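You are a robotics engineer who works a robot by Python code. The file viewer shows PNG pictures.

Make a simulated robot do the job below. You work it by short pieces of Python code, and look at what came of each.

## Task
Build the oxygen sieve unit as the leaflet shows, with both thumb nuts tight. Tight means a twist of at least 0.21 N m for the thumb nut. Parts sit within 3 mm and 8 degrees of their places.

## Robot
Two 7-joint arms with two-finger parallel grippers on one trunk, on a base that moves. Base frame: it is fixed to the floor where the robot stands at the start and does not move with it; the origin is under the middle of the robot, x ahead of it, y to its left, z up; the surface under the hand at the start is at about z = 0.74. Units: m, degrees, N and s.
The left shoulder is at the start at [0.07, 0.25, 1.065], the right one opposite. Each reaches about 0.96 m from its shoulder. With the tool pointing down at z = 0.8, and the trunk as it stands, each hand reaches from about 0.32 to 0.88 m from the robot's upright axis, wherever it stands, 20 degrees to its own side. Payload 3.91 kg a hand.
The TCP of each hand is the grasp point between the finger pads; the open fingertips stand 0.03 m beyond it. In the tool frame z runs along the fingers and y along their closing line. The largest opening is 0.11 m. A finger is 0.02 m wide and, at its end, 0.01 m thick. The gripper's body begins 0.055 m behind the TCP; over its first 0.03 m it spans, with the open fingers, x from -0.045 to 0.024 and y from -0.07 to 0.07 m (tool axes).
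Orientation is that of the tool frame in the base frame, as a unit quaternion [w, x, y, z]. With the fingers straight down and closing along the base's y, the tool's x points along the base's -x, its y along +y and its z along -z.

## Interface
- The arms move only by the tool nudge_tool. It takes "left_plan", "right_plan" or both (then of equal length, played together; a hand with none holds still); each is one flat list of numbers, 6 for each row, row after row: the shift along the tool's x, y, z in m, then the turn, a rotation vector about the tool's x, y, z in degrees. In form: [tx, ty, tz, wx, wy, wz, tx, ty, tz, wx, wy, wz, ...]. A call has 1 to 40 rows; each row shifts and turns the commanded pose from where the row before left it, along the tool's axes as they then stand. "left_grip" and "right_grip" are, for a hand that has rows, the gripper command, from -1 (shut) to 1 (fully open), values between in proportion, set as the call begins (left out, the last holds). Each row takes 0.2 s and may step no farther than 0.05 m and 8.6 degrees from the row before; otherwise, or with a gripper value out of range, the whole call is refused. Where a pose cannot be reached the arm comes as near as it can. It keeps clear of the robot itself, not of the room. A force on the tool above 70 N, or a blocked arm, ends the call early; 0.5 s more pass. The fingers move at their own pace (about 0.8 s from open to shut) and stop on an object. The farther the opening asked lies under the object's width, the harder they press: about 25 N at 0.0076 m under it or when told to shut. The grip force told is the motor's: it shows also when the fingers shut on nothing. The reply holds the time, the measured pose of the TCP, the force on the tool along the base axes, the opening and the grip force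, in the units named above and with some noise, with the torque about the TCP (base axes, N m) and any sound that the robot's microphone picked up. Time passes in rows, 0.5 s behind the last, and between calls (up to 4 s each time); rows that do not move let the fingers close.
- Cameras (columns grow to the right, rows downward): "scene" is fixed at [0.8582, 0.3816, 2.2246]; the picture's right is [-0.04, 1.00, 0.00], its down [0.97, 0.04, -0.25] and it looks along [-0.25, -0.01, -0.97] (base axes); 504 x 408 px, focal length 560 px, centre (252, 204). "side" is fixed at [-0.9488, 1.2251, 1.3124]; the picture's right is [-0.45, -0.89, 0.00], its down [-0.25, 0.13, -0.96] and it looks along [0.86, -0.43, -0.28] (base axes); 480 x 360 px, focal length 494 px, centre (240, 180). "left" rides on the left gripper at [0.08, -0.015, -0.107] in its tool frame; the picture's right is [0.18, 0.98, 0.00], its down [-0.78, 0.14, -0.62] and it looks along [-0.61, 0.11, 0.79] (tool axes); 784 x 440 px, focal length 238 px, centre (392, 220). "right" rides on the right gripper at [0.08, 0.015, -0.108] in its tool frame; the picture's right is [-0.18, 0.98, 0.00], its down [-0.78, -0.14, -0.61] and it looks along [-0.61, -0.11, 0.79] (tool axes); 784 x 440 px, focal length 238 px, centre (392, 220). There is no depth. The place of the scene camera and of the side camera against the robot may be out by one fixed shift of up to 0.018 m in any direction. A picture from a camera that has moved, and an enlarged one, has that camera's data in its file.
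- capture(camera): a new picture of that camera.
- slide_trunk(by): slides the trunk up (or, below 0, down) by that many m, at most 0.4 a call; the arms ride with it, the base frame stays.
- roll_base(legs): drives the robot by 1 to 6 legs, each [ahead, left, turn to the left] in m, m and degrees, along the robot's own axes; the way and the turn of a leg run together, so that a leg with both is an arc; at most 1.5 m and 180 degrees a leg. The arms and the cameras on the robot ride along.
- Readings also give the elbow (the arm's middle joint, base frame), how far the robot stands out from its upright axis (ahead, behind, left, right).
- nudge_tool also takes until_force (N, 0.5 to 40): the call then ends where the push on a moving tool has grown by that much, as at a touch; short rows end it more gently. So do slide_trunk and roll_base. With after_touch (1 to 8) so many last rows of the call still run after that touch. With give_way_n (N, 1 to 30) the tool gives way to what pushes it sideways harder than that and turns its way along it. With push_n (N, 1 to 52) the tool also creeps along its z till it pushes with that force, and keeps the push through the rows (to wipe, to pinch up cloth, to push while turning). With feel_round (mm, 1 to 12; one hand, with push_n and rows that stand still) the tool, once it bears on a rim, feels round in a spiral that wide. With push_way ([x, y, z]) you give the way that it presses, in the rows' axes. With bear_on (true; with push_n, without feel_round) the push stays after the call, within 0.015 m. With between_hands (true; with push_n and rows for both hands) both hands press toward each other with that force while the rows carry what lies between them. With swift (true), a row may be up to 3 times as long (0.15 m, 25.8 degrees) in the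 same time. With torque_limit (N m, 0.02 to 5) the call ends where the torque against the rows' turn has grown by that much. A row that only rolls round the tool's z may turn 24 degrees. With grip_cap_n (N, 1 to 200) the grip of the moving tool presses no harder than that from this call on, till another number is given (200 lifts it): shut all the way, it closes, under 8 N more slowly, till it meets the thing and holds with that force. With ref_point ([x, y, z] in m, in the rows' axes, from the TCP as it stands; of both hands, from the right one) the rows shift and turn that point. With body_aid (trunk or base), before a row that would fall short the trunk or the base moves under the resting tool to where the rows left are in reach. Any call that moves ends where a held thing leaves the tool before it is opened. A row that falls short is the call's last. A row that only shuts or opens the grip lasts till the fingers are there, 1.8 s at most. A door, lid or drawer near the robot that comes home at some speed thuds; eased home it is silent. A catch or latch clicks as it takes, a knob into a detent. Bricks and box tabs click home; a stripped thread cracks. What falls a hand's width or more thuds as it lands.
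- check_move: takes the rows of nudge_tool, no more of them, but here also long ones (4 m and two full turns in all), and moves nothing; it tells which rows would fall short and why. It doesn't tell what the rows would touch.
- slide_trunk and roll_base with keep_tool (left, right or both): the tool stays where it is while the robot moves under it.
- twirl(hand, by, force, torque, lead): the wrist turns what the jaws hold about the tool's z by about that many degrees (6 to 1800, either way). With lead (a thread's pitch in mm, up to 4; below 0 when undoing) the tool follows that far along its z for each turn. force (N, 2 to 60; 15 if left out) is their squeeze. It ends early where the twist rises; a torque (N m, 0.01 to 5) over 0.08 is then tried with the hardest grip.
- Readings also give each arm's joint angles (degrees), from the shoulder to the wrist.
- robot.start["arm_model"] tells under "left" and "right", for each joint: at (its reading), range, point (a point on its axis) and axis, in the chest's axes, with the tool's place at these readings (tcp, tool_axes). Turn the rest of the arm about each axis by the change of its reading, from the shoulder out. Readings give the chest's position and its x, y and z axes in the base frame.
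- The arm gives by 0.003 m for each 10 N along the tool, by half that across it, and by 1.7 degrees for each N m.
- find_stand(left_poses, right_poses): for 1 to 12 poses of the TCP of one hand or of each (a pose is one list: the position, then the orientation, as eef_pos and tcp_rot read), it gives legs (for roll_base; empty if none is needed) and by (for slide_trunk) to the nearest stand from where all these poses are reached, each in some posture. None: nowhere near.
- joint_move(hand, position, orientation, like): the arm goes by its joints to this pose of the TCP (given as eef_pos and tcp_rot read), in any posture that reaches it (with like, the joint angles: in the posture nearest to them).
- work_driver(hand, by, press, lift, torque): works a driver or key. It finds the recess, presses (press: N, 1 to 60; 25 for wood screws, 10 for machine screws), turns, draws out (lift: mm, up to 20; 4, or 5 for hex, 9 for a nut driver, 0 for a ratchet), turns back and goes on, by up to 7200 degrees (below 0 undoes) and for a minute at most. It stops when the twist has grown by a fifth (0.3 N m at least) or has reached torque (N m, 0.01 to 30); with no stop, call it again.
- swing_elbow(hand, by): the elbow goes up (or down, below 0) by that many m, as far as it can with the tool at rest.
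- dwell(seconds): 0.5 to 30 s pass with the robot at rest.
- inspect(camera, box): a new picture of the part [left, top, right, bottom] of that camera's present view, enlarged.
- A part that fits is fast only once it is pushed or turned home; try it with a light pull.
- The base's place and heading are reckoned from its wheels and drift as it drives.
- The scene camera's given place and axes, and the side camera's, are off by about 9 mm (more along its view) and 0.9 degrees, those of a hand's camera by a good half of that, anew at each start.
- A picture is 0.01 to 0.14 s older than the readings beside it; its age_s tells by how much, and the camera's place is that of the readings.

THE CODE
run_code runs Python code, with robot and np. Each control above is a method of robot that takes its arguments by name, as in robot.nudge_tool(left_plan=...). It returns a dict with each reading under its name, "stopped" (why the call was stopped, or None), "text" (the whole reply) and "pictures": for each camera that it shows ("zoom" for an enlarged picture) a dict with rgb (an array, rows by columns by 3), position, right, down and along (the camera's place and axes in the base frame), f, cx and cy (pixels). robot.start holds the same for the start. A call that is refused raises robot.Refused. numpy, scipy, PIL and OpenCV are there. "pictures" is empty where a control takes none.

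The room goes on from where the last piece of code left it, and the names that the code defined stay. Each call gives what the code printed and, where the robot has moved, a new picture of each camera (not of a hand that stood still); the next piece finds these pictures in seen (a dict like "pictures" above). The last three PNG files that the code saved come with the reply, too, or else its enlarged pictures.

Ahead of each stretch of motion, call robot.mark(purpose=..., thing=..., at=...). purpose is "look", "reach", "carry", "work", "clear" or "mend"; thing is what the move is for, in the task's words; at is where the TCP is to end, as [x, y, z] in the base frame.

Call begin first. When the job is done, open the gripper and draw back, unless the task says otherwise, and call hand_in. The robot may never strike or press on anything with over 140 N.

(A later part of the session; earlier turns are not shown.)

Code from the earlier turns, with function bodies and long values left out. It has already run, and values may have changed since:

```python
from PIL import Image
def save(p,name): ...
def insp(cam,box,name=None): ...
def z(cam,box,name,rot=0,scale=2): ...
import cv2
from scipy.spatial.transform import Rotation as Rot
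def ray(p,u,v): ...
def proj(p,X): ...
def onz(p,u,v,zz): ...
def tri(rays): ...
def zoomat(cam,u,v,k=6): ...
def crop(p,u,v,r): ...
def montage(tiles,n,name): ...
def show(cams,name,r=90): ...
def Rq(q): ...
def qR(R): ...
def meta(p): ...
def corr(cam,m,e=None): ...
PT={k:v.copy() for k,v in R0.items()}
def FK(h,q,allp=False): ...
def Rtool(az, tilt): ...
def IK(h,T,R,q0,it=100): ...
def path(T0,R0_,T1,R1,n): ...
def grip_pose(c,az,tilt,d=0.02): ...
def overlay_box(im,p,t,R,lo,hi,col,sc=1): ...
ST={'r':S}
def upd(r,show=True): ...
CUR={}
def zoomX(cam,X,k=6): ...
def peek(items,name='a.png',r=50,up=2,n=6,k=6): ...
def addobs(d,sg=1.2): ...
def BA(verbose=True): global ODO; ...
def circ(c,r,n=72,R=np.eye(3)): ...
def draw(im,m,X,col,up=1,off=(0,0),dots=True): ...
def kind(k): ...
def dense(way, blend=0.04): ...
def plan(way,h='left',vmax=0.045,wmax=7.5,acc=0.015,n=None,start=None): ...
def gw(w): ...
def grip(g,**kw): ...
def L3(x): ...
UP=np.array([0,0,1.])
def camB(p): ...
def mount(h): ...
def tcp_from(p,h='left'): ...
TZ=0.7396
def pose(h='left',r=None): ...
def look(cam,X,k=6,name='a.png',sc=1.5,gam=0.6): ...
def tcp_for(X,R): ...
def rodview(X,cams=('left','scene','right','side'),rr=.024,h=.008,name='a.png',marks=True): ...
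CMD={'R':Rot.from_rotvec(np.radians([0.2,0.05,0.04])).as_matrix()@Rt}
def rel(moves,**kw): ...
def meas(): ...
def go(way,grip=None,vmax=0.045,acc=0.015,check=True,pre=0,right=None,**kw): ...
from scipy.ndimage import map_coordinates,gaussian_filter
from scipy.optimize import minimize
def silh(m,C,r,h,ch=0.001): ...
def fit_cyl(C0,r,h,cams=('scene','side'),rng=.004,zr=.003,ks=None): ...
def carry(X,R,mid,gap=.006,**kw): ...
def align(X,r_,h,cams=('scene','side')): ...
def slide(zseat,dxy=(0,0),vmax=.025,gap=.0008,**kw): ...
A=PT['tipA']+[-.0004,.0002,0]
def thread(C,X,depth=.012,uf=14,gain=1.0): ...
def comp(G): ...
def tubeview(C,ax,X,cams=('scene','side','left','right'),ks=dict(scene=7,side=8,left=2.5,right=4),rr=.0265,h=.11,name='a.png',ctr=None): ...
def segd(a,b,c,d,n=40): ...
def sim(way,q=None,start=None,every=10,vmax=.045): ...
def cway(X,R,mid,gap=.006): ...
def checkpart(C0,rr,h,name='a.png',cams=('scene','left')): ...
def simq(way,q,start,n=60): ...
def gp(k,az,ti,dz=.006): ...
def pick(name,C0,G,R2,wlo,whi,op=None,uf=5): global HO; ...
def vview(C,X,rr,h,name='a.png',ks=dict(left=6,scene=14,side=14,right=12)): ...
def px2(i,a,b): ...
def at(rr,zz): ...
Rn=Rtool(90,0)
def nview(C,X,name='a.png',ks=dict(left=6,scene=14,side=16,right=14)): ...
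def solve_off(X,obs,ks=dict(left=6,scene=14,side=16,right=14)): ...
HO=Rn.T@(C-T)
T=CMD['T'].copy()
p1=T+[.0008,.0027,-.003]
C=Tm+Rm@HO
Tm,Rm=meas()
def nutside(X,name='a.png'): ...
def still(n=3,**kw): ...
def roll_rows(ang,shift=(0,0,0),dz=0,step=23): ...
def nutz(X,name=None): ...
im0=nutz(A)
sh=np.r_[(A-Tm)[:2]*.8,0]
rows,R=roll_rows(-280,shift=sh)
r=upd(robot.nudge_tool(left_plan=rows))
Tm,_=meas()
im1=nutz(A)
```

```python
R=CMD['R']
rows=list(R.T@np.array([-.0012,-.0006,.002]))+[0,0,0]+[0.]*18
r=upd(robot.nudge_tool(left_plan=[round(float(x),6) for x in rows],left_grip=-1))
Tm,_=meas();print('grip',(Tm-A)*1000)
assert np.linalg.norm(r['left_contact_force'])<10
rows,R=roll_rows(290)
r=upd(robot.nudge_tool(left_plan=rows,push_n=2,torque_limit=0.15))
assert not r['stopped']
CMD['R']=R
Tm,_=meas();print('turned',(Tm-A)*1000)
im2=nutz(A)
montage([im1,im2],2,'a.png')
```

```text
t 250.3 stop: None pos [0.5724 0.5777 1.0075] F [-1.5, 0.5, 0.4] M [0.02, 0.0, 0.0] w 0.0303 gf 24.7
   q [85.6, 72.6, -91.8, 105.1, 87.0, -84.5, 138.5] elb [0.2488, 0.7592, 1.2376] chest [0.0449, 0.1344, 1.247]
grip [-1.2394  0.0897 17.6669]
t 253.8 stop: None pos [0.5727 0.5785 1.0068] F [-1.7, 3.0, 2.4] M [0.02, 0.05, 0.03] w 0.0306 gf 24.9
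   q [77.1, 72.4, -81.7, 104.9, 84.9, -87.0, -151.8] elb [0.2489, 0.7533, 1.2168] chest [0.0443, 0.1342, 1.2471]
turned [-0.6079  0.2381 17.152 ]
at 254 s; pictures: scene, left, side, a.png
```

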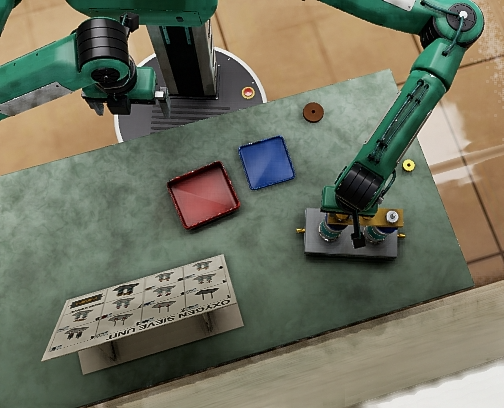

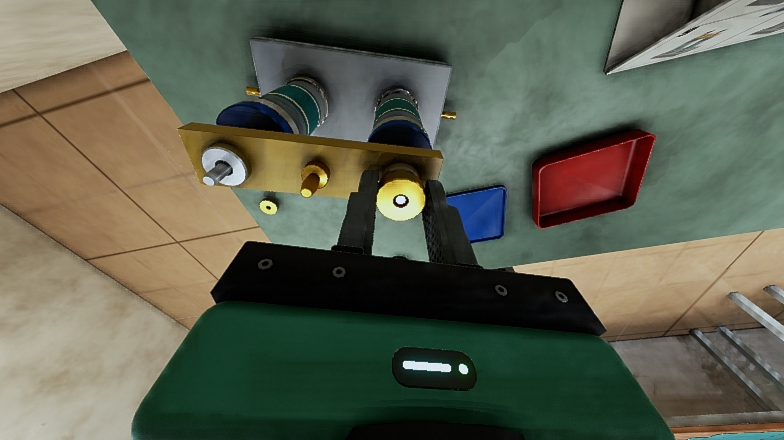

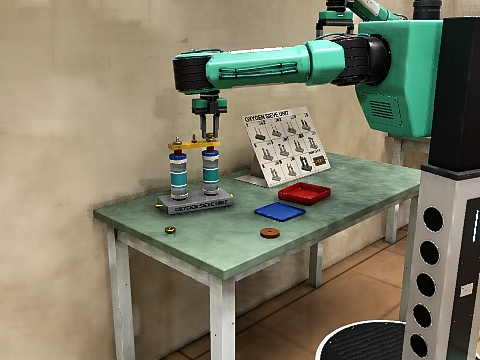

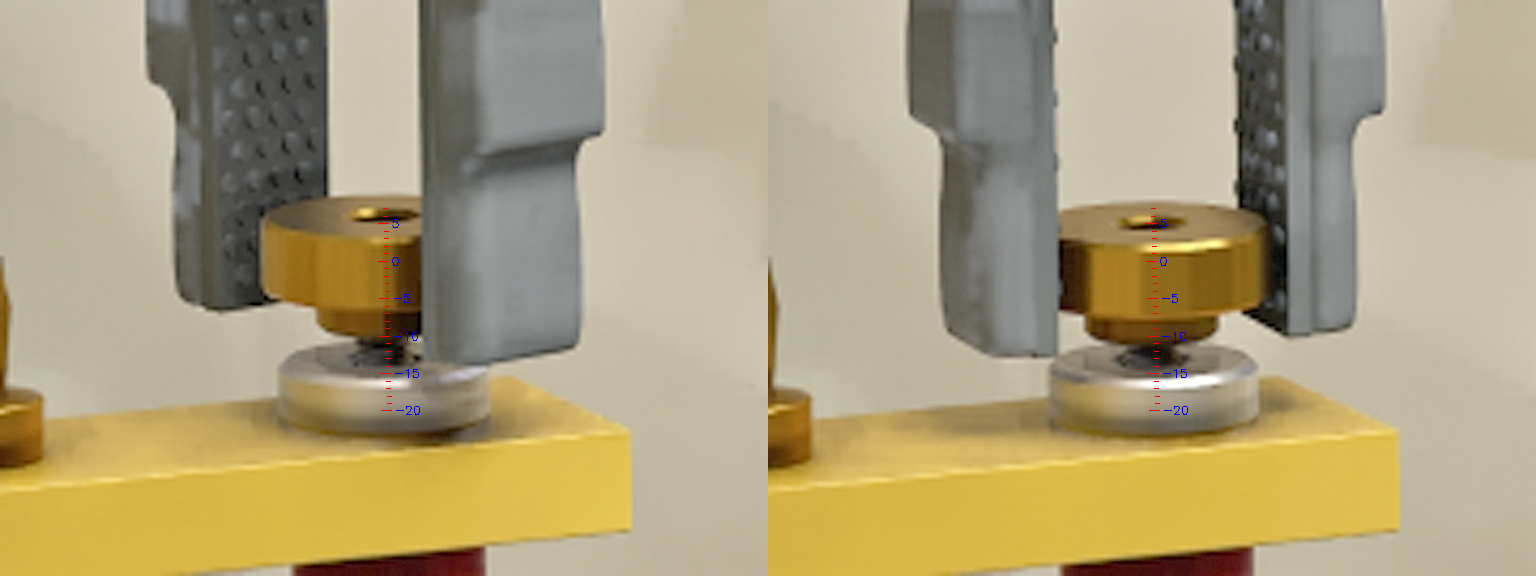

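```python
robot.mark(purpose='work',thing='tighten the thumb nut on the right rod',at=L3([A[0],A[1],1.003]))
r=upd(robot.twirl(hand='left',by=1500,force=15,torque=0.32,lead=1.25))
print(r['text'])
Tm,Rm=meas();print((Tm-A)*1000)
im3=nutz(A);montage([im2,im3],2,'a.png')
peek([('scene','tipB'),('side','tipB')],name='b.png')
```

```text
t 319.8 stop: None pos [0.5715 0.5773 1.0028] F [0.0, -0.2, -0.1] M [-0.01, 0.0, -0.03] w 0.0474 gf 0.0
   q [46.1, 66.9, -42.7, 104.9, 76.2, -99.2, -155.0] elb [0.2396, 0.7434, 1.1405] chest [0.0448, 0.1339, 1.2465]
time: 319.8
left_eef_pos: [0.5715, 0.5773, 1.0028]
left_tcp_rot: [0.004, 0.999, -0.044, -0.001]
left_contact_force: [0.0, -0.2, -0.1]
left_mean force: [-0.04, -0.02, 0.16]
left_ft_torque: [-0.01, 0.0, -0.03]
left_width: 0.0474
left_finger_force: 0.0
left_joint angles: [46.1, 66.9, -42.7, 104.9, 76.2, -99.2, -155.0]
left_elbow: [0.2396, 0.7434, 1.1405]
right_eef_pos: [0.4638, 0.1604, 1.287]
right_tcp_rot: [-0.001, 0.0, 1.0, 0.0]
right_contact_force: [0.6, -0.1, -0.3]
right_mean force: [-0.04, 0.03, -0.26]
right_ft_torque: [0.01, 0.0, -0.03]
right_width: 0.1099
right_finger_force: 0.1
right_joint angles: [98.7, 10.3, -62.6, 105.0, -73.0, 115.1, -79.4]
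right_elbow: [0.5011, -0.1716, 1.3173]
trunk travel left (down, up): [-0.683, 0.257]
robot x, y, heading: [0.0357, 0.1326, 0.2]
stands out: [0.641, 0.29, 0.697, 0.373]
chest position: [0.0448, 0.1339, 1.2465]
chest axes: [[1.0, 0.0003, -0.0036], [-0.0003, 1.0, -0.0017], [0.0036, 0.0017, 1.0]]
fingers rolled: 1080.0
strokes: 7
[-1.766   0.5095 12.7543]
at 320 s; pictures: scene, left, side, a.png, b.png
```

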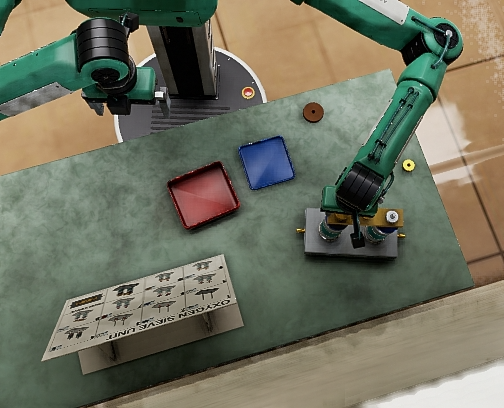

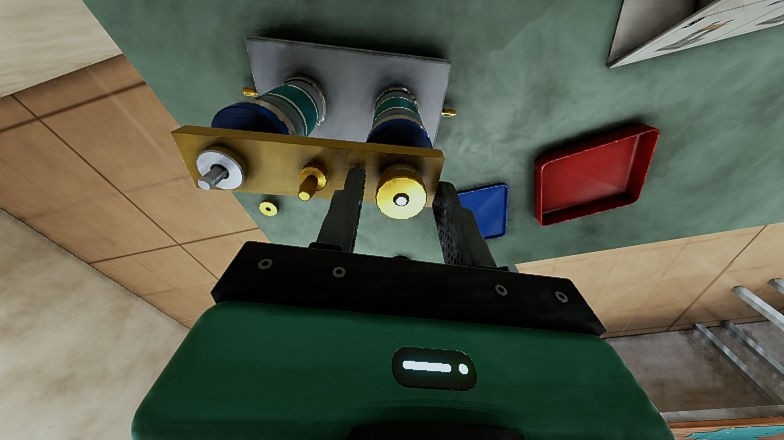

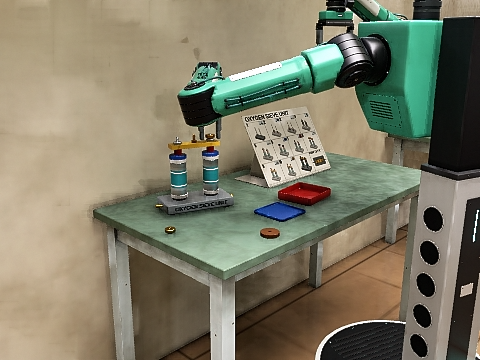

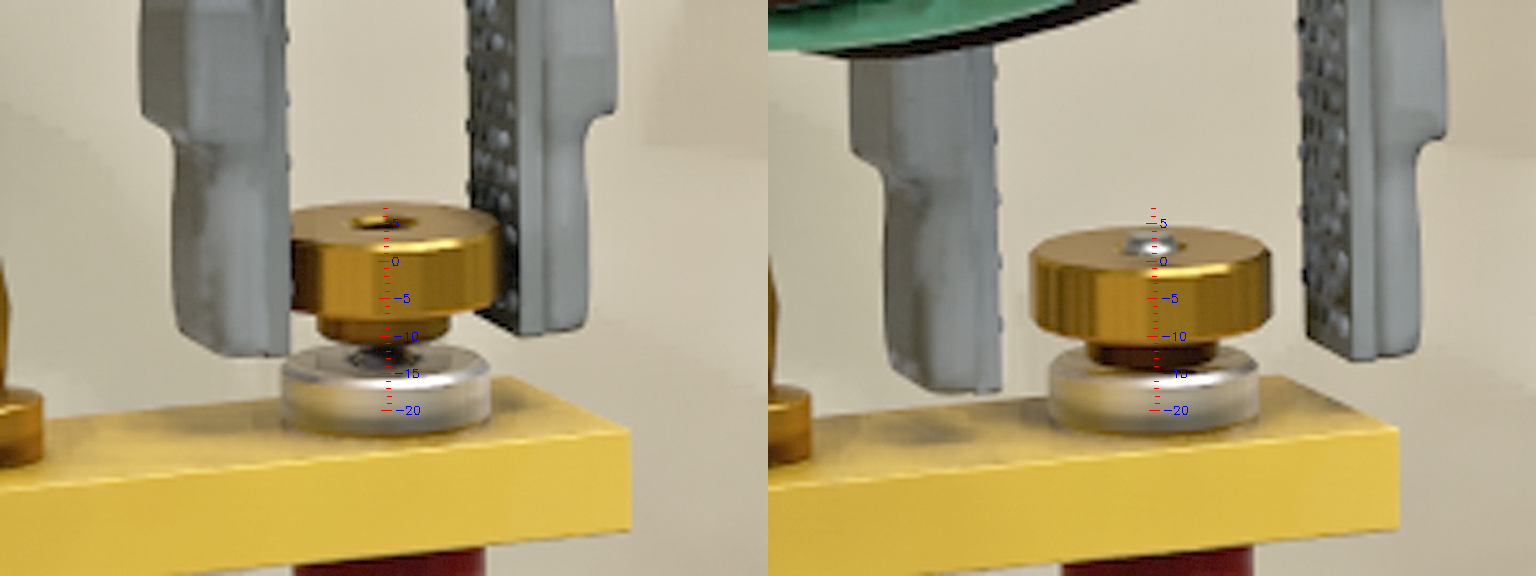

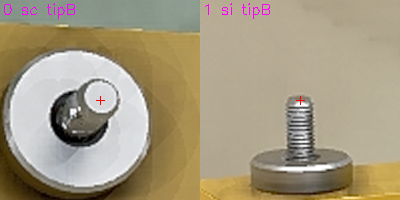

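```python
r=upd(robot.twirl(hand='left',by=720,force=15,torque=0.32,lead=1.25))
print(r['text'].split('chest axes')[1])
Tm,Rm=meas();print((Tm-A)*1000)
im4=nutz(A);montage([im3,im4],2,'a.png')
peek([('scene','tipB'),('side','tipB')],name='b.png')
```

```text
t 380.6 stop: None pos [0.5727 0.5783 1.0001] F [0.4, 0.1, -0.1] M [-0.01, 0.0, -0.03] w 0.0478 gf 0.0
   q [35.6, 60.4, -27.0, 105.0, 69.3, -106.6, 23.9] elb [0.2416, 0.7212, 1.0894] chest [0.0448, 0.1339, 1.2465]
: [[1.0, 0.0003, -0.0036], [-0.0003, 1.0, -0.0017], [0.0036, 0.0017, 1.0]]
fingers rolled: 720.0
strokes: 6
[-1.1166  0.3534 10.2543]
at 381 s; pictures: scene, left, side, a.png, b.png
```

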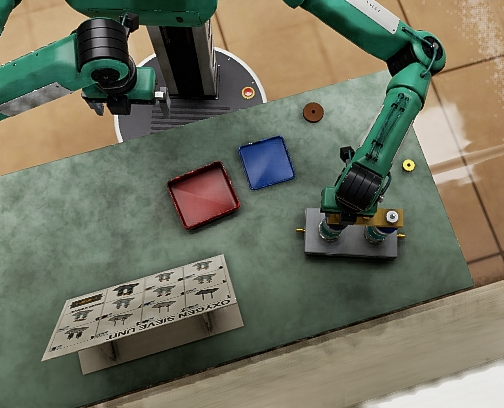

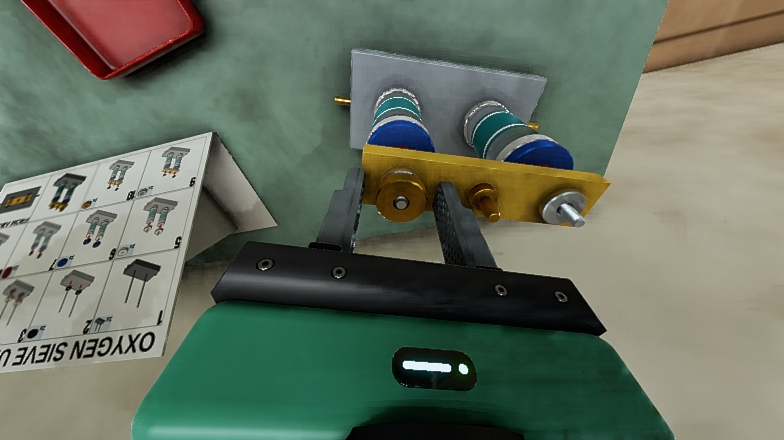

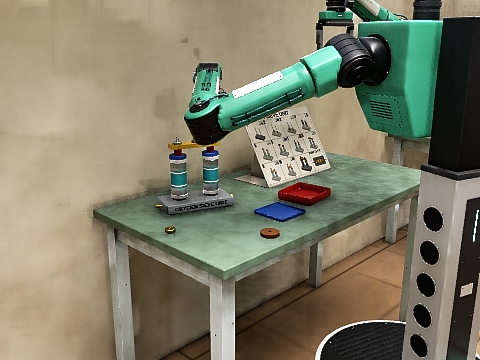

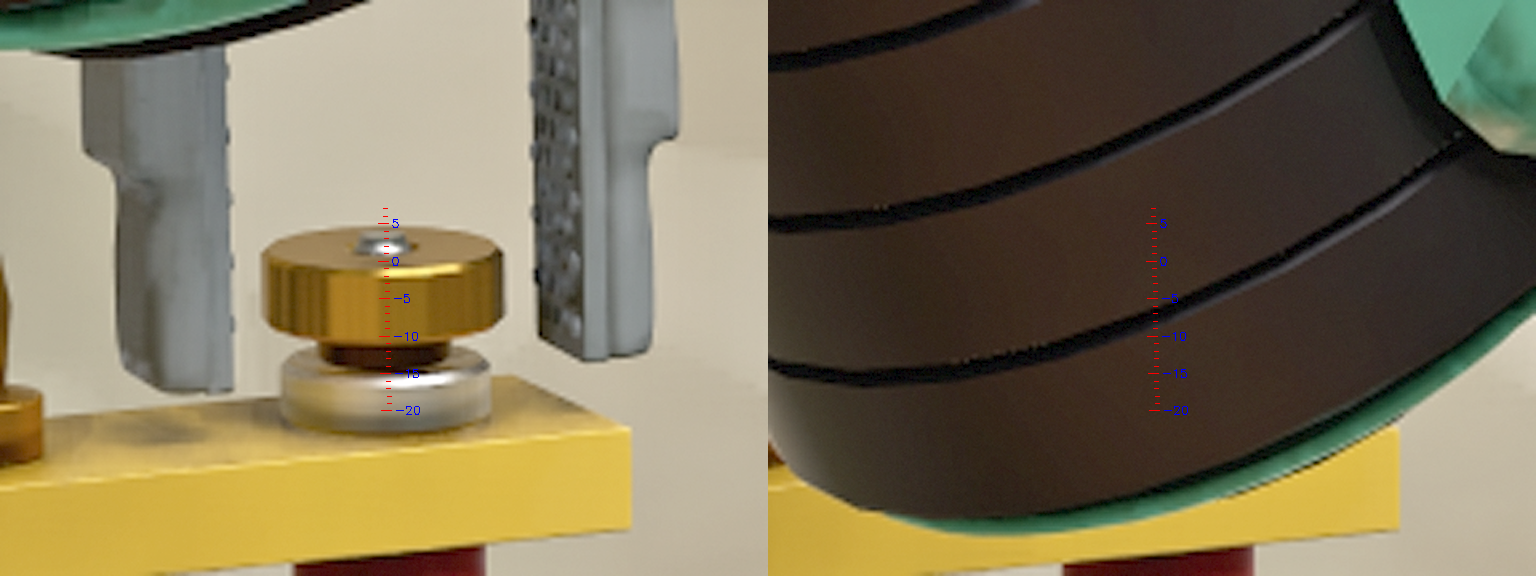

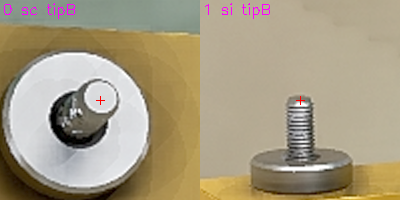

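```python
print(r['text'][-400:]);print({k:v for k,v in r.items() if k not in('text','pictures') and not k.startswith(('left_','right_'))})
im,m=look('left',A-UP*.005,6,None,sc=1.5)
for k in(0,-1,-2,-3,-4): draw(im,m,circ(A+UP*k*.001,.0158,24),[(255,0,0),(255,255,0),(0,255,0),(0,255,255),(0,0,255)][-k],1.5)
draw(im,m,circ(A,.0028,12),(255,0,255),1.5)
Image.fromarray(im).save('a.png')
look('right',A-UP*.01,12,'b.png');
```

```text
e: 0.1
right_joint angles: [98.7, 10.3, -62.6, 105.0, -73.0, 115.1, -79.4]
right_elbow: [0.5011, -0.1716, 1.3173]
trunk travel left (down, up): [-0.682, 0.258]
robot x, y, heading: [0.0357, 0.1326, 0.2]
stands out: [0.585, 0.29, 0.68, 0.373]
chest position: [0.0448, 0.1339, 1.2465]
chest axes: [[1.0, 0.0003, -0.0036], [-0.0003, 1.0, -0.0017], [0.0036, 0.0017, 1.0]]
fingers rolled: 720.0
strokes: 6
{'stopped': None, 'time': 380.6, 'trunk travel left (down, up)': [-0.682, 0.258], 'robot x, y, heading': [0.0357, 0.1326, 0.2], 'stands out': [0.585, 0.29, 0.68, 0.373], 'chest position': [0.0448, 0.1339, 1.2465], 'chest axes': [[1.0, 0.0003, -0.0036], [-0.0003, 1.0, -0.0017], [0.0036, 0.0017, 1.0]], 'fingers rolled': 720.0, 'strokes': 6}
at 381 s; pictures: a.png, b.png
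```

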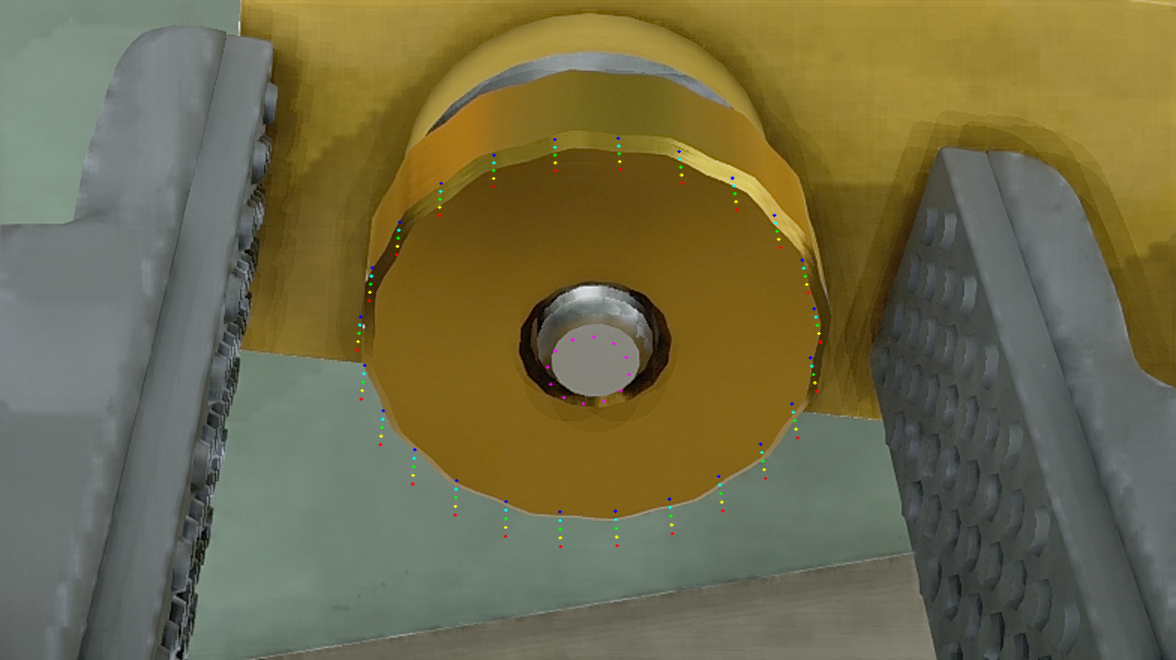

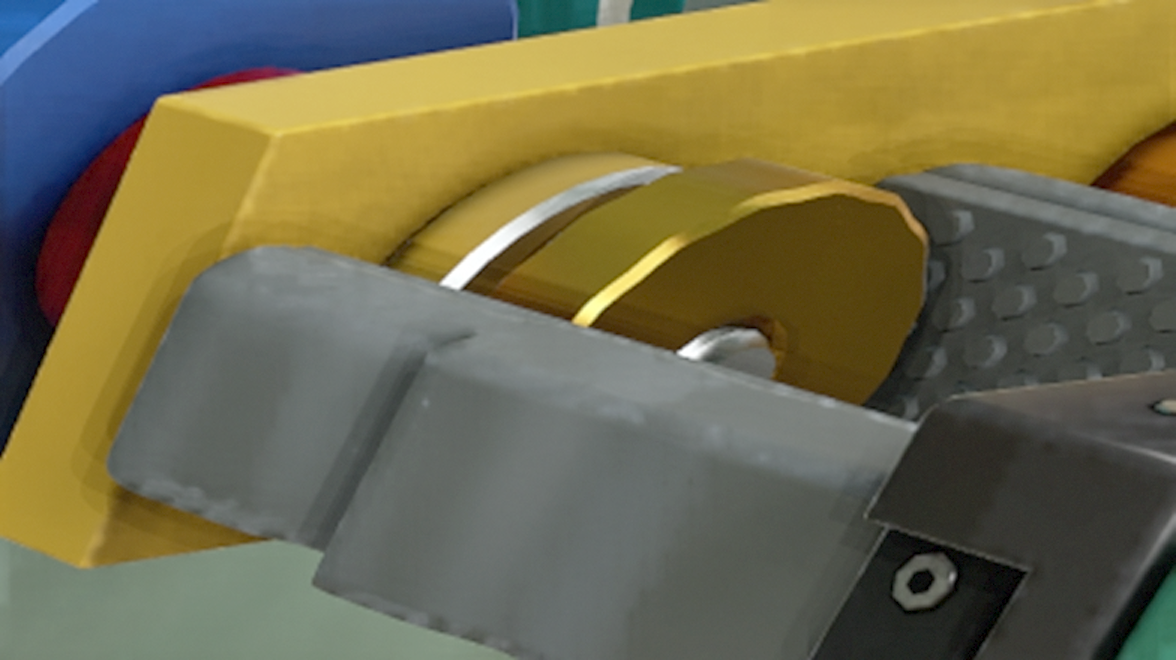

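```python
Tm,Rm=meas();az=np.degrees(np.arctan2(-Rm[1,0],-Rm[0,0]));print(az)
CMD['R']=Rtool(az,0);R=CMD['R']
rows=list(R.T@np.array([.0003,0,.003]))+[0,0,0]+[0.]*18
r=upd(robot.nudge_tool(left_plan=[round(float(x),6) for x in rows],left_grip=-1))
def azi():
    Tm,Rm=meas();return np.degrees(np.arctan2(-Rm[1,0],-Rm[0,0]))
a0=azi();p0=robot.inspect(camera='left',box=[340,160,470,233])['pictures']['zoom']
r=upd(robot.nudge_tool(left_plan=[0,0,0,0,0,2.5]*24,torque_limit=0.28))
print('turned',a0-azi(),r['text'].split('chest axes')[1])
p1=robot.inspect(camera='left',box=[340,160,470,233])['pictures']['zoom']
montage([(255*(p['rgb']/255.)**.6).astype(np.uint8) for p in(p0,p1)],2,'a.png')
```

```text
-3.644633699527604
t 382.0 stop: None pos [0.5724 0.5799 1.0028] F [-2.0, -3.1, -2.9] M [0.1, 0.0, 0.04] w 0.0313 gf 24.7
   q [37.3, 61.4, -29.0, 104.9, 70.7, -106.1, 24.4] elb [0.245, 0.7304, 1.0995] chest [0.0442, 0.1333, 1.2461]
t 384.4 stop: stopped in row 8 (left hand): the torque grew by the amount asked; the commanded pose is now the measured one pos [0.573  0.5796 1.0051] F [-0.7, 0.6, 0.5] M [0.17, -0.02, -0.14] w 0.0305 gf 23.4
   q [40.3, 63.8, -34.0, 105.0, 72.9, -103.1, 10.2] elb [0.245, 0.7361, 1.1139] chest [0.0437, 0.133, 1.2466]
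turned 14.935187719851648 : [[1.0, 0.0004, -0.0035], [-0.0004, 1.0, -0.0016], [0.0035, 0.0016, 1.0]]
stopped in row 8 (left hand): the torque grew by the amount asked; the commanded pose is now the measured one
at 384 s; pictures: scene, left, side, a.png
```

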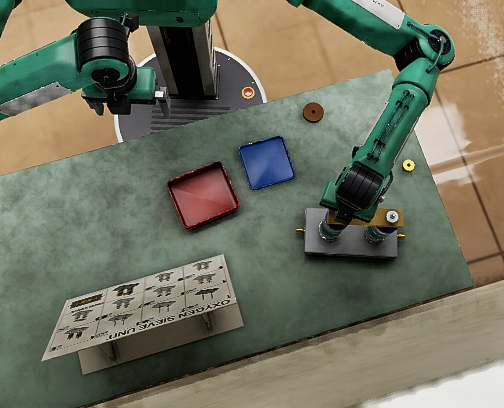

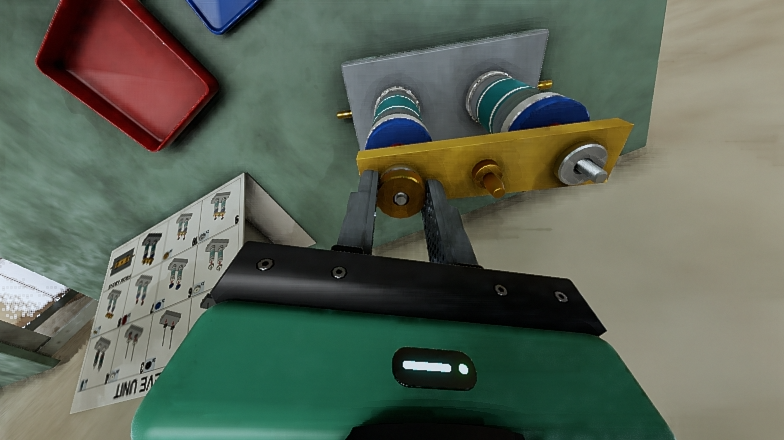

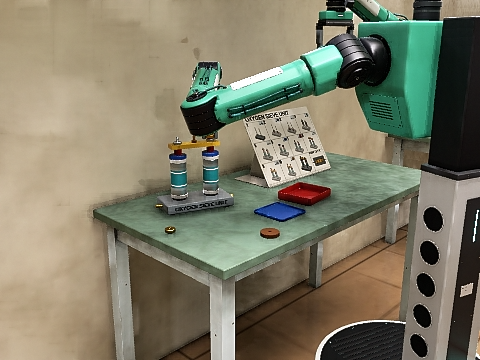

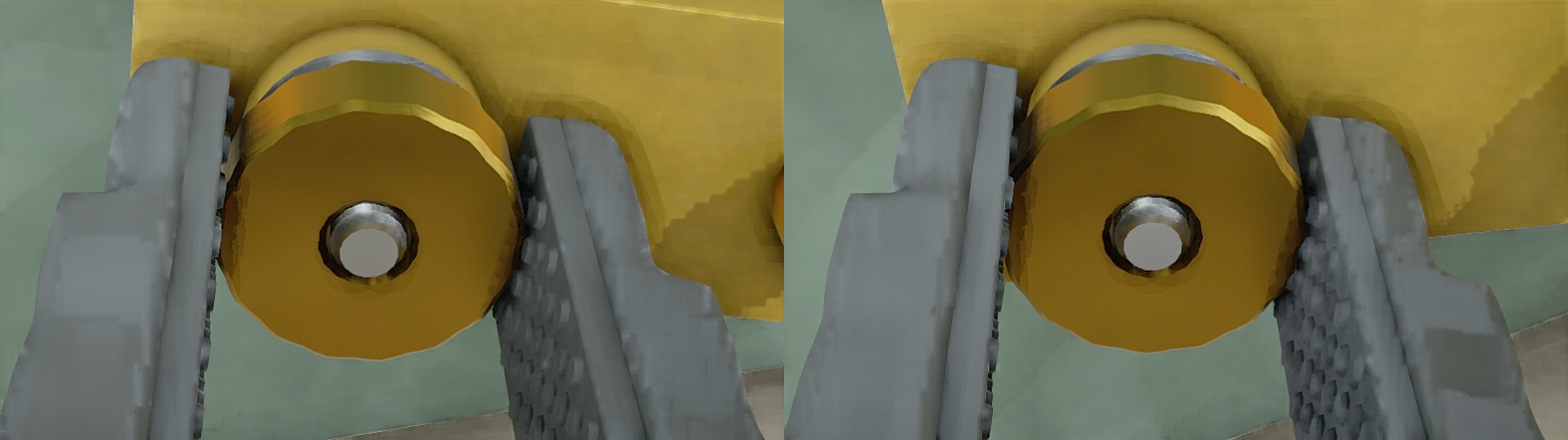

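```python
def rect(p,X,zz,r=.022,n=660,cam='left'):
    m=corr(cam,meta(p));g=np.linspace(-r,r,n)
    P=np.stack([X[0]-g[:,None]+0*g[None],X[1]-g[None]+0*g[:,None],np.full((n,n),zz)],-1)
    U=(proj(m,P.reshape(-1,3))-.5).reshape(n,n,2).astype(np.float32)
    im=cv2.remap(p['rgb'].astype(np.uint8),U[...,0],U[...,1],cv2.INTER_CUBIC)
    return (255*(im/255.)**.6).astype(np.uint8)
def facet(p,X,zz):
    # centre from the hole, then phase of the 16-gon on the top face's edge
    im=rect(p,X,zz);g=gaussian_filter(im.astype(float),(1.5,1.5,0));s=660/.044
    gy,gx=np.gradient(g,axis=(0,1));E=np.sqrt((gx**2+gy**2).sum(-1))
    th=np.radians(np.arange(0,360,1.0))
    best=None
    def sc(x,N):
        cx,cy,R_,ph=x;a=(th-np.radians(ph))%(2*np.pi/N)-np.pi/N
        rr=R_*np.cos(np.pi/N)/np.cos(a)
        return -np.sqrt(map_coordinates(E,[cy+rr*np.sin(th),cx+rr*np.cos(th)],order=1)).mean()
    out={}
    for N in(16,18,20):
        c=[(sc((330+dx,330+dy,R_,ph),N),(330+dx,330+dy,R_,ph)) for dx in range(-24,25,4) for dy in range(-24,25,4) for R_ in(224,228,232,236) for ph in np.arange(0,360/N,360/N/4)]
        c.sort(key=lambda t:t[0]);o=min((minimize(sc,x,args=(N,),method='Nelder-Mead') for _,x in c[:4]),key=lambda o:o.fun);out[N]=o
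    N=min(out,key=lambda k:out[k].fun);cx,cy,R_,ph=out[N].x
    for k in range(N):
        a=np.radians(ph+k*360/N);cv2.circle(im,(int(cx+R_*np.cos(a)),int(cy+R_*np.sin(a))),3,(255,0,0),-1)
    print({k:round(v.fun,3) for k,v in out.items()},'N',N,'phase cw',round(ph%(360/N),1),'R',round(R_/s*1000,2));return im
montage([facet(p,A,.9882) for p in(p0,p1)],2,'a.png')
```

```text
{16: np.float64(-3.931), 18: np.float64(-3.363), 20: np.float64(-3.385)} N 16 phase cw 9.8 R 15.4
{16: np.float64(-3.684), 18: np.float64(-3.261), 20: np.float64(-3.235)} N 16 phase cw 10.2 R 15.4
at 384 s; pictures: a.png
```

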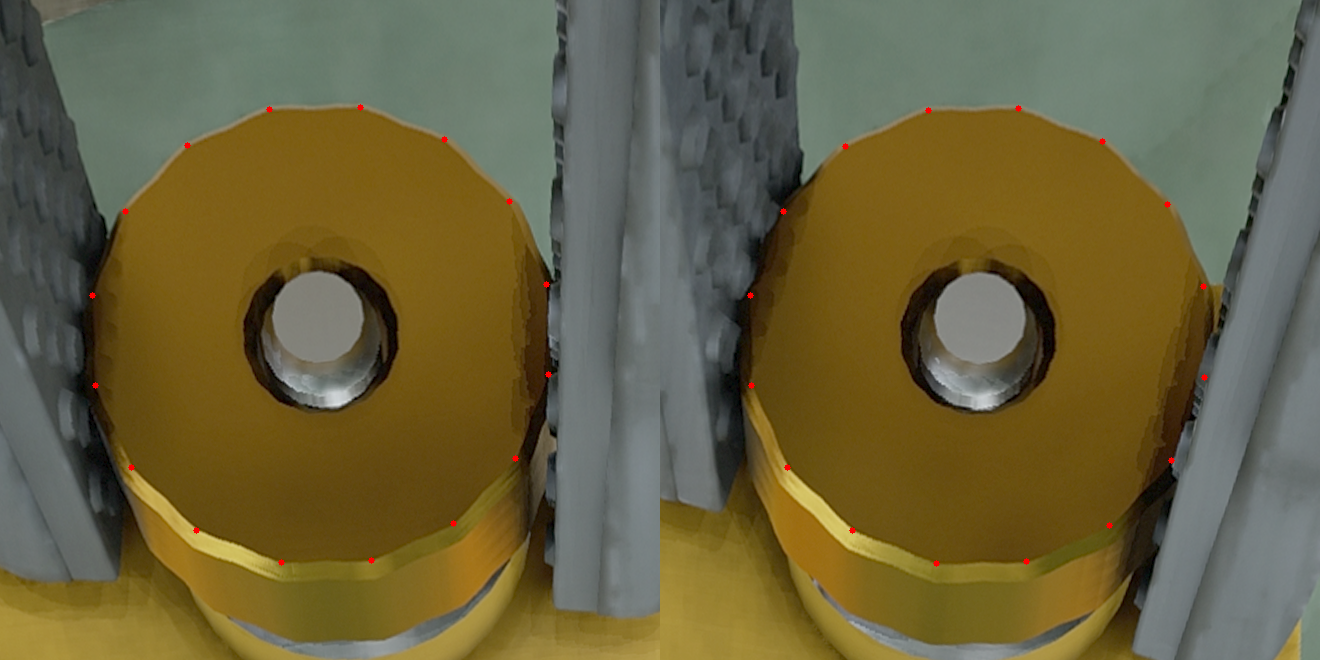

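```python
a0=azi()
r=upd(robot.nudge_tool(left_plan=[0,0,0,0,0,1.0]*10,torque_limit=0.5))
print('turned',a0-azi(),r['text'].split('chest axes')[1])
p2=robot.inspect(camera='left',box=[340,160,470,233])['pictures']['zoom']
Image.fromarray(facet(p2,A,.9882)).save('a.png')
```

```text
t 388.3 stop: None pos [0.5731 0.5795 1.0049] F [1.1, 0.4, 4.9] M [-0.04, 0.08, 0.22] w 0.0306 gf 23.7
   q [40.7, 64.1, -34.6, 104.9, 73.2, -102.7, 1.4] elb [0.2437, 0.7372, 1.1151] chest [0.0434, 0.1343, 1.2469]
turned 8.968284219232473 : [[1.0, 0.0003, -0.0032], [-0.0003, 1.0, -0.0014], [0.0032, 0.0014, 1.0]]
{16: np.float64(-3.823), 18: np.float64(-3.404), 20: np.float64(-3.389)} N 16 phase cw 11.9 R 15.31
at 388 s; pictures: scene, left, side, a.png
```

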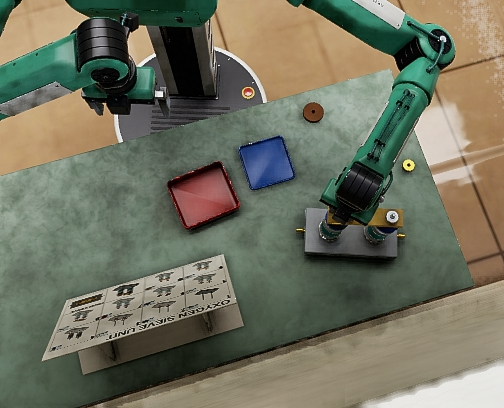

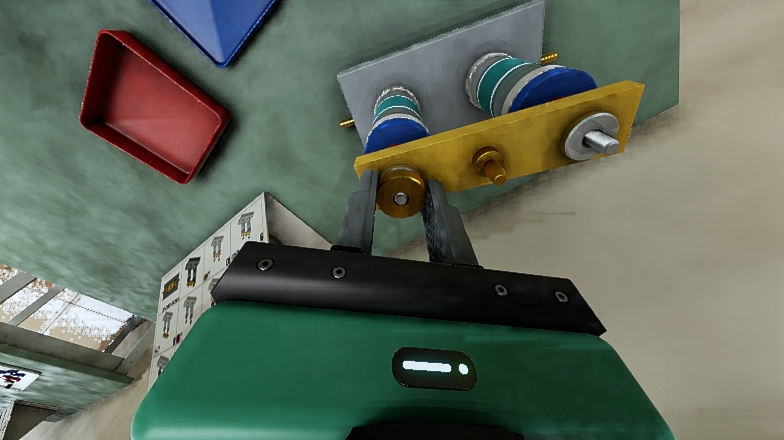

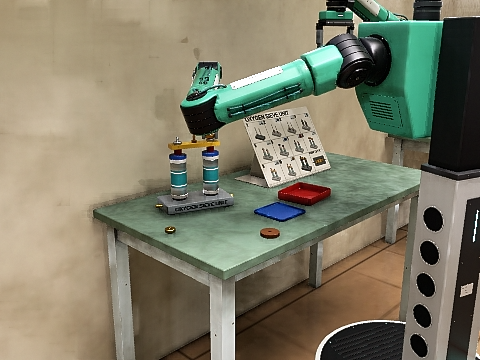

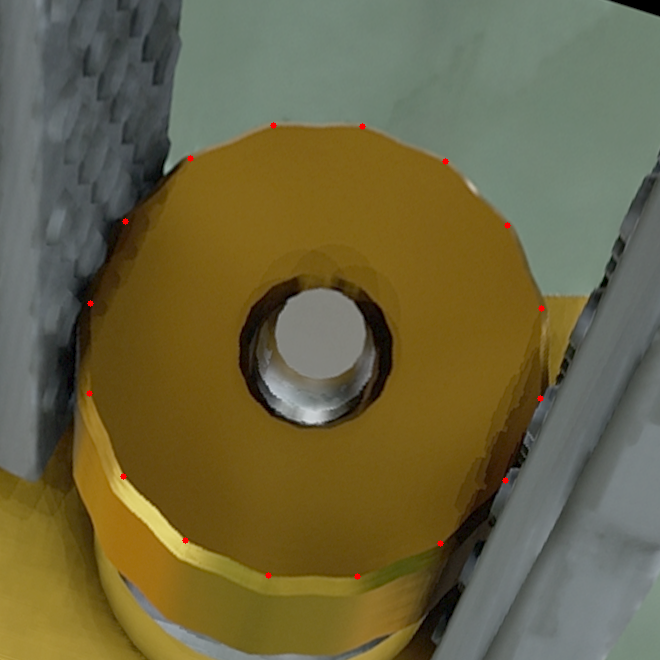

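```python
for i in range(4):
    r=robot.dwell(seconds=0.5);ST['r']=r;print(r['time'],r['left_ft_torque'],r['left_contact_force'],r.get('left_mean force'),r['left_width'],r['left_finger_force'])
print([k for k in r if 'mean' in k])
p3=robot.inspect(camera='left',box=[340,160,470,233])['pictures']['zoom']
facet(p3,A,.9882)
peek([('scene','tipB'),('side','tipB')],name='b.png')
```

```text
388.8 [-0.05, 0.03, 0.19] [-0.7, 0.5, 4.8] [-0.31, 0.48, 4.95] 0.0306 24.2
389.3 [0.15, -0.05, 0.17] [-0.7, -0.3, 4.9] [-0.66, 0.34, 5.31] 0.0306 24.8
389.8 [0.13, -0.02, 0.15] [-0.4, 0.5, 4.4] [-0.51, -0.16, 5.26] 0.0306 24.3
390.4 [0.06, 0.02, 0.15] [-0.6, -0.1, 5.0] [-1.0, 0.05, 5.05] 0.0309 24.2
['left_mean force', 'right_mean force']
{16: np.float64(-3.831), 18: np.float64(-3.405), 20: np.float64(-3.401)} N 16 phase cw 12.1 R 15.3
at 390 s; pictures: scene, side, b.png
```

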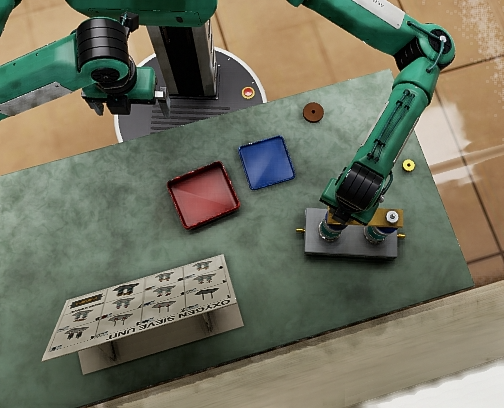

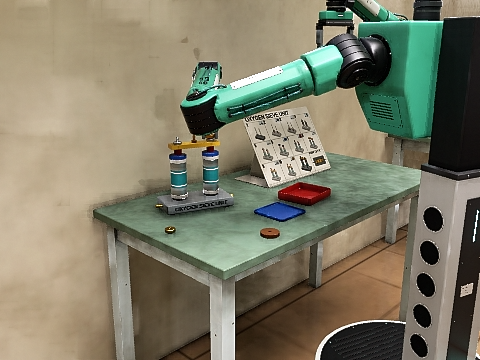

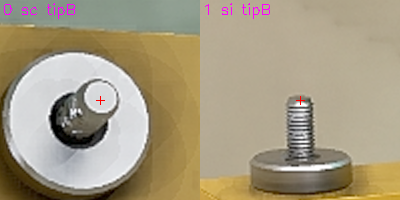

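```python
def snap(): return robot.inspect(camera='left',box=[340,160,470,233])['pictures']['zoom']
a0=azi()
r=upd(robot.nudge_tool(left_plan=[0,0,0,0,0,2.0]*10,torque_limit=0.2))
print('turned',a0-azi(),r['text'].split('chest axes')[1])
p4=snap();Image.fromarray(facet(p4,A,.9882)).save('a.png')
```

```text
t 393.0 stop: None pos [0.5725 0.5778 1.0021] F [0.4, -1.2, 2.9] M [-0.03, -0.01, 0.15] w 0.0301 gf 23.5
   q [41.6, 64.6, -36.2, 104.9, 73.8, -101.9, -18.7] elb [0.2445, 0.7387, 1.1215] chest [0.0436, 0.1342, 1.2468]
turned 20.09602243574549 : [[1.0, 0.0002, -0.0033], [-0.0002, 1.0, -0.0014], [0.0033, 0.0014, 1.0]]
{16: np.float64(-3.574), 18: np.float64(-3.338), 20: np.float64(-3.27)} N 16 phase cw 12.3 R 15.45
at 393 s; pictures: scene, left, side, a.png
```

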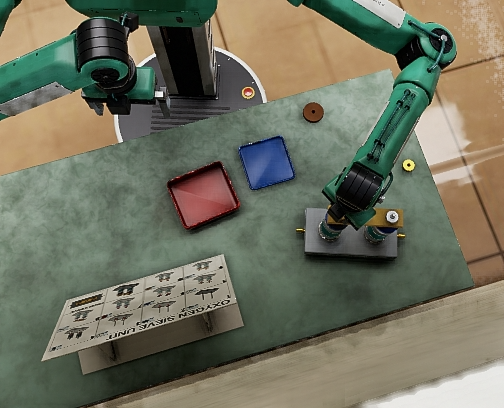

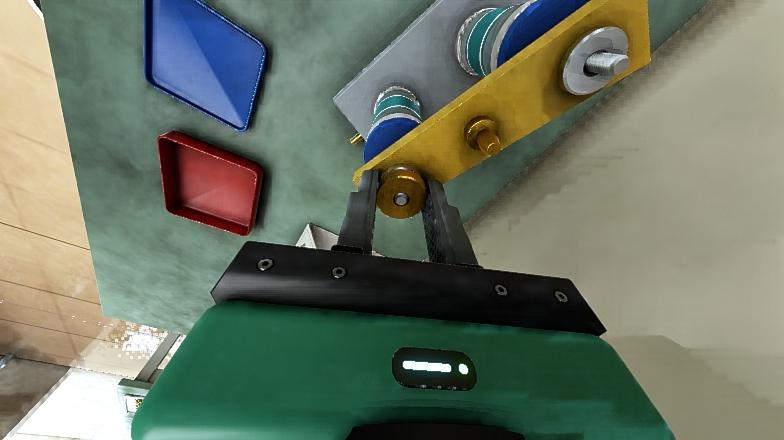

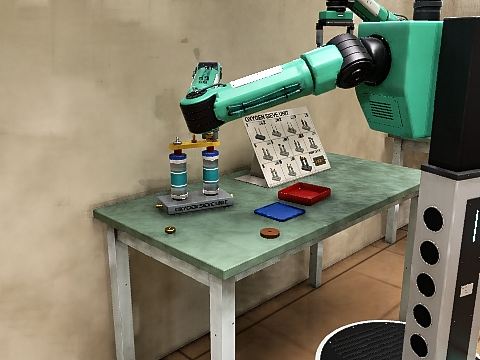

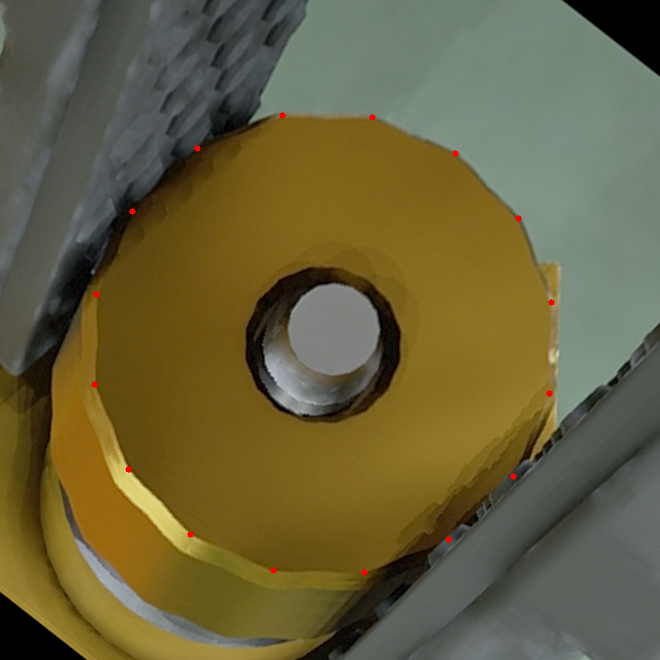

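```python
robot.mark(purpose='clear',thing='thumb nut on the right rod',at=L3([A[0],A[1],1.05]))
r=grip(gw(.052))
Tm,Rm=meas();CMD['T']=Tm.copy();CMD['R']=Rtool(azi(),0)
T=CMD['T'].copy();C0=PT['nut1'].copy();C0[2]=TZ
G,R2=gp('nut1',15,0,.0025)
way=[(T+[0,0,.055],CMD['R'],.02),(np.array([.46,.68,1.04]),Rtool(-15,0),.06),(G+[.003,-.005,.12],R2,.06),(G+UP*.025,R2)]
q=sim(way+[(G,R2)],every=15)
robot.mark(purpose='reach',thing='second thumb nut',at=L3(G))
r=go(way)
print(meas()[0]-G)
checkpart(C0+UP*.005,.016,.010,cams=('scene','left','side'))
im5=nutz(A,'b.png')
peek([('scene','tipA'),('scene','tipB'),('side','tipA'),('side','tipB')],name='c.png')
```

```text
t 393.8 stop: None pos [0.5726 0.5786 1.0024] F [-0.7, -0.2, 0.9] M [0.02, -0.02, 0.0] w 0.0525 gf 0.0
   q [41.5, 64.7, -36.1, 105.0, 73.8, -101.8, -18.7] elb [0.2417, 0.7377, 1.1202] chest [0.0439, 0.1345, 1.2468]
[0.573 0.579 1.002] [  42.   64.  -37.  104.   73. -102.  -19.] e0.000 elb [0.25 0.74 1.12] wr [0.57 0.58 1.19] forearm-rod 0.199
[0.516 0.63  1.049] [ 36.  78. -30. 110.  83. -99.  -5.] e0.000 elb [0.18 0.77 1.18] wr [0.52 0.63 1.24] forearm-rod 0.260
[0.438 0.711 0.998] [ 24. 102. -42. 111.  94. -70.   8.] e0.000 elb [0.1  0.78 1.32] wr [0.44 0.71 1.19] forearm-rod 0.242
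[0.39  0.782 0.896] [ 19. 102. -57. 103.  95. -52.  16.] e0.000 elb [0.1  0.78 1.32] wr [0.39 0.78 1.09] forearm-rod 0.227
[0.38  0.797 0.772] [ 15.  90. -62.  91.  89. -44.  16.] e0.000 elb [0.12 0.78 1.23] wr [0.38 0.8  0.96] forearm-rod 0.221
worst 0.1986053203804626
t 397.1 stop: None pos [0.3833 0.7981 0.7951] F [-0.8, -0.2, -0.1] M [-0.05, -0.02, 0.0] w 0.0525 gf 0.0
   q [17.5, 92.4, -62.9, 93.0, 90.8, -43.9, 15.5] elb [0.1174, 0.7808, 1.2494] chest [0.0431, 0.135, 1.2479]
   rows 15 err mm [ 2.8  1.5 -2.1] deg [-0.55 -0.54 -0.21]
[0.0028 0.0015 0.0229]
at 397 s; pictures: scene, left, side, a.png, b.png, c.png
```

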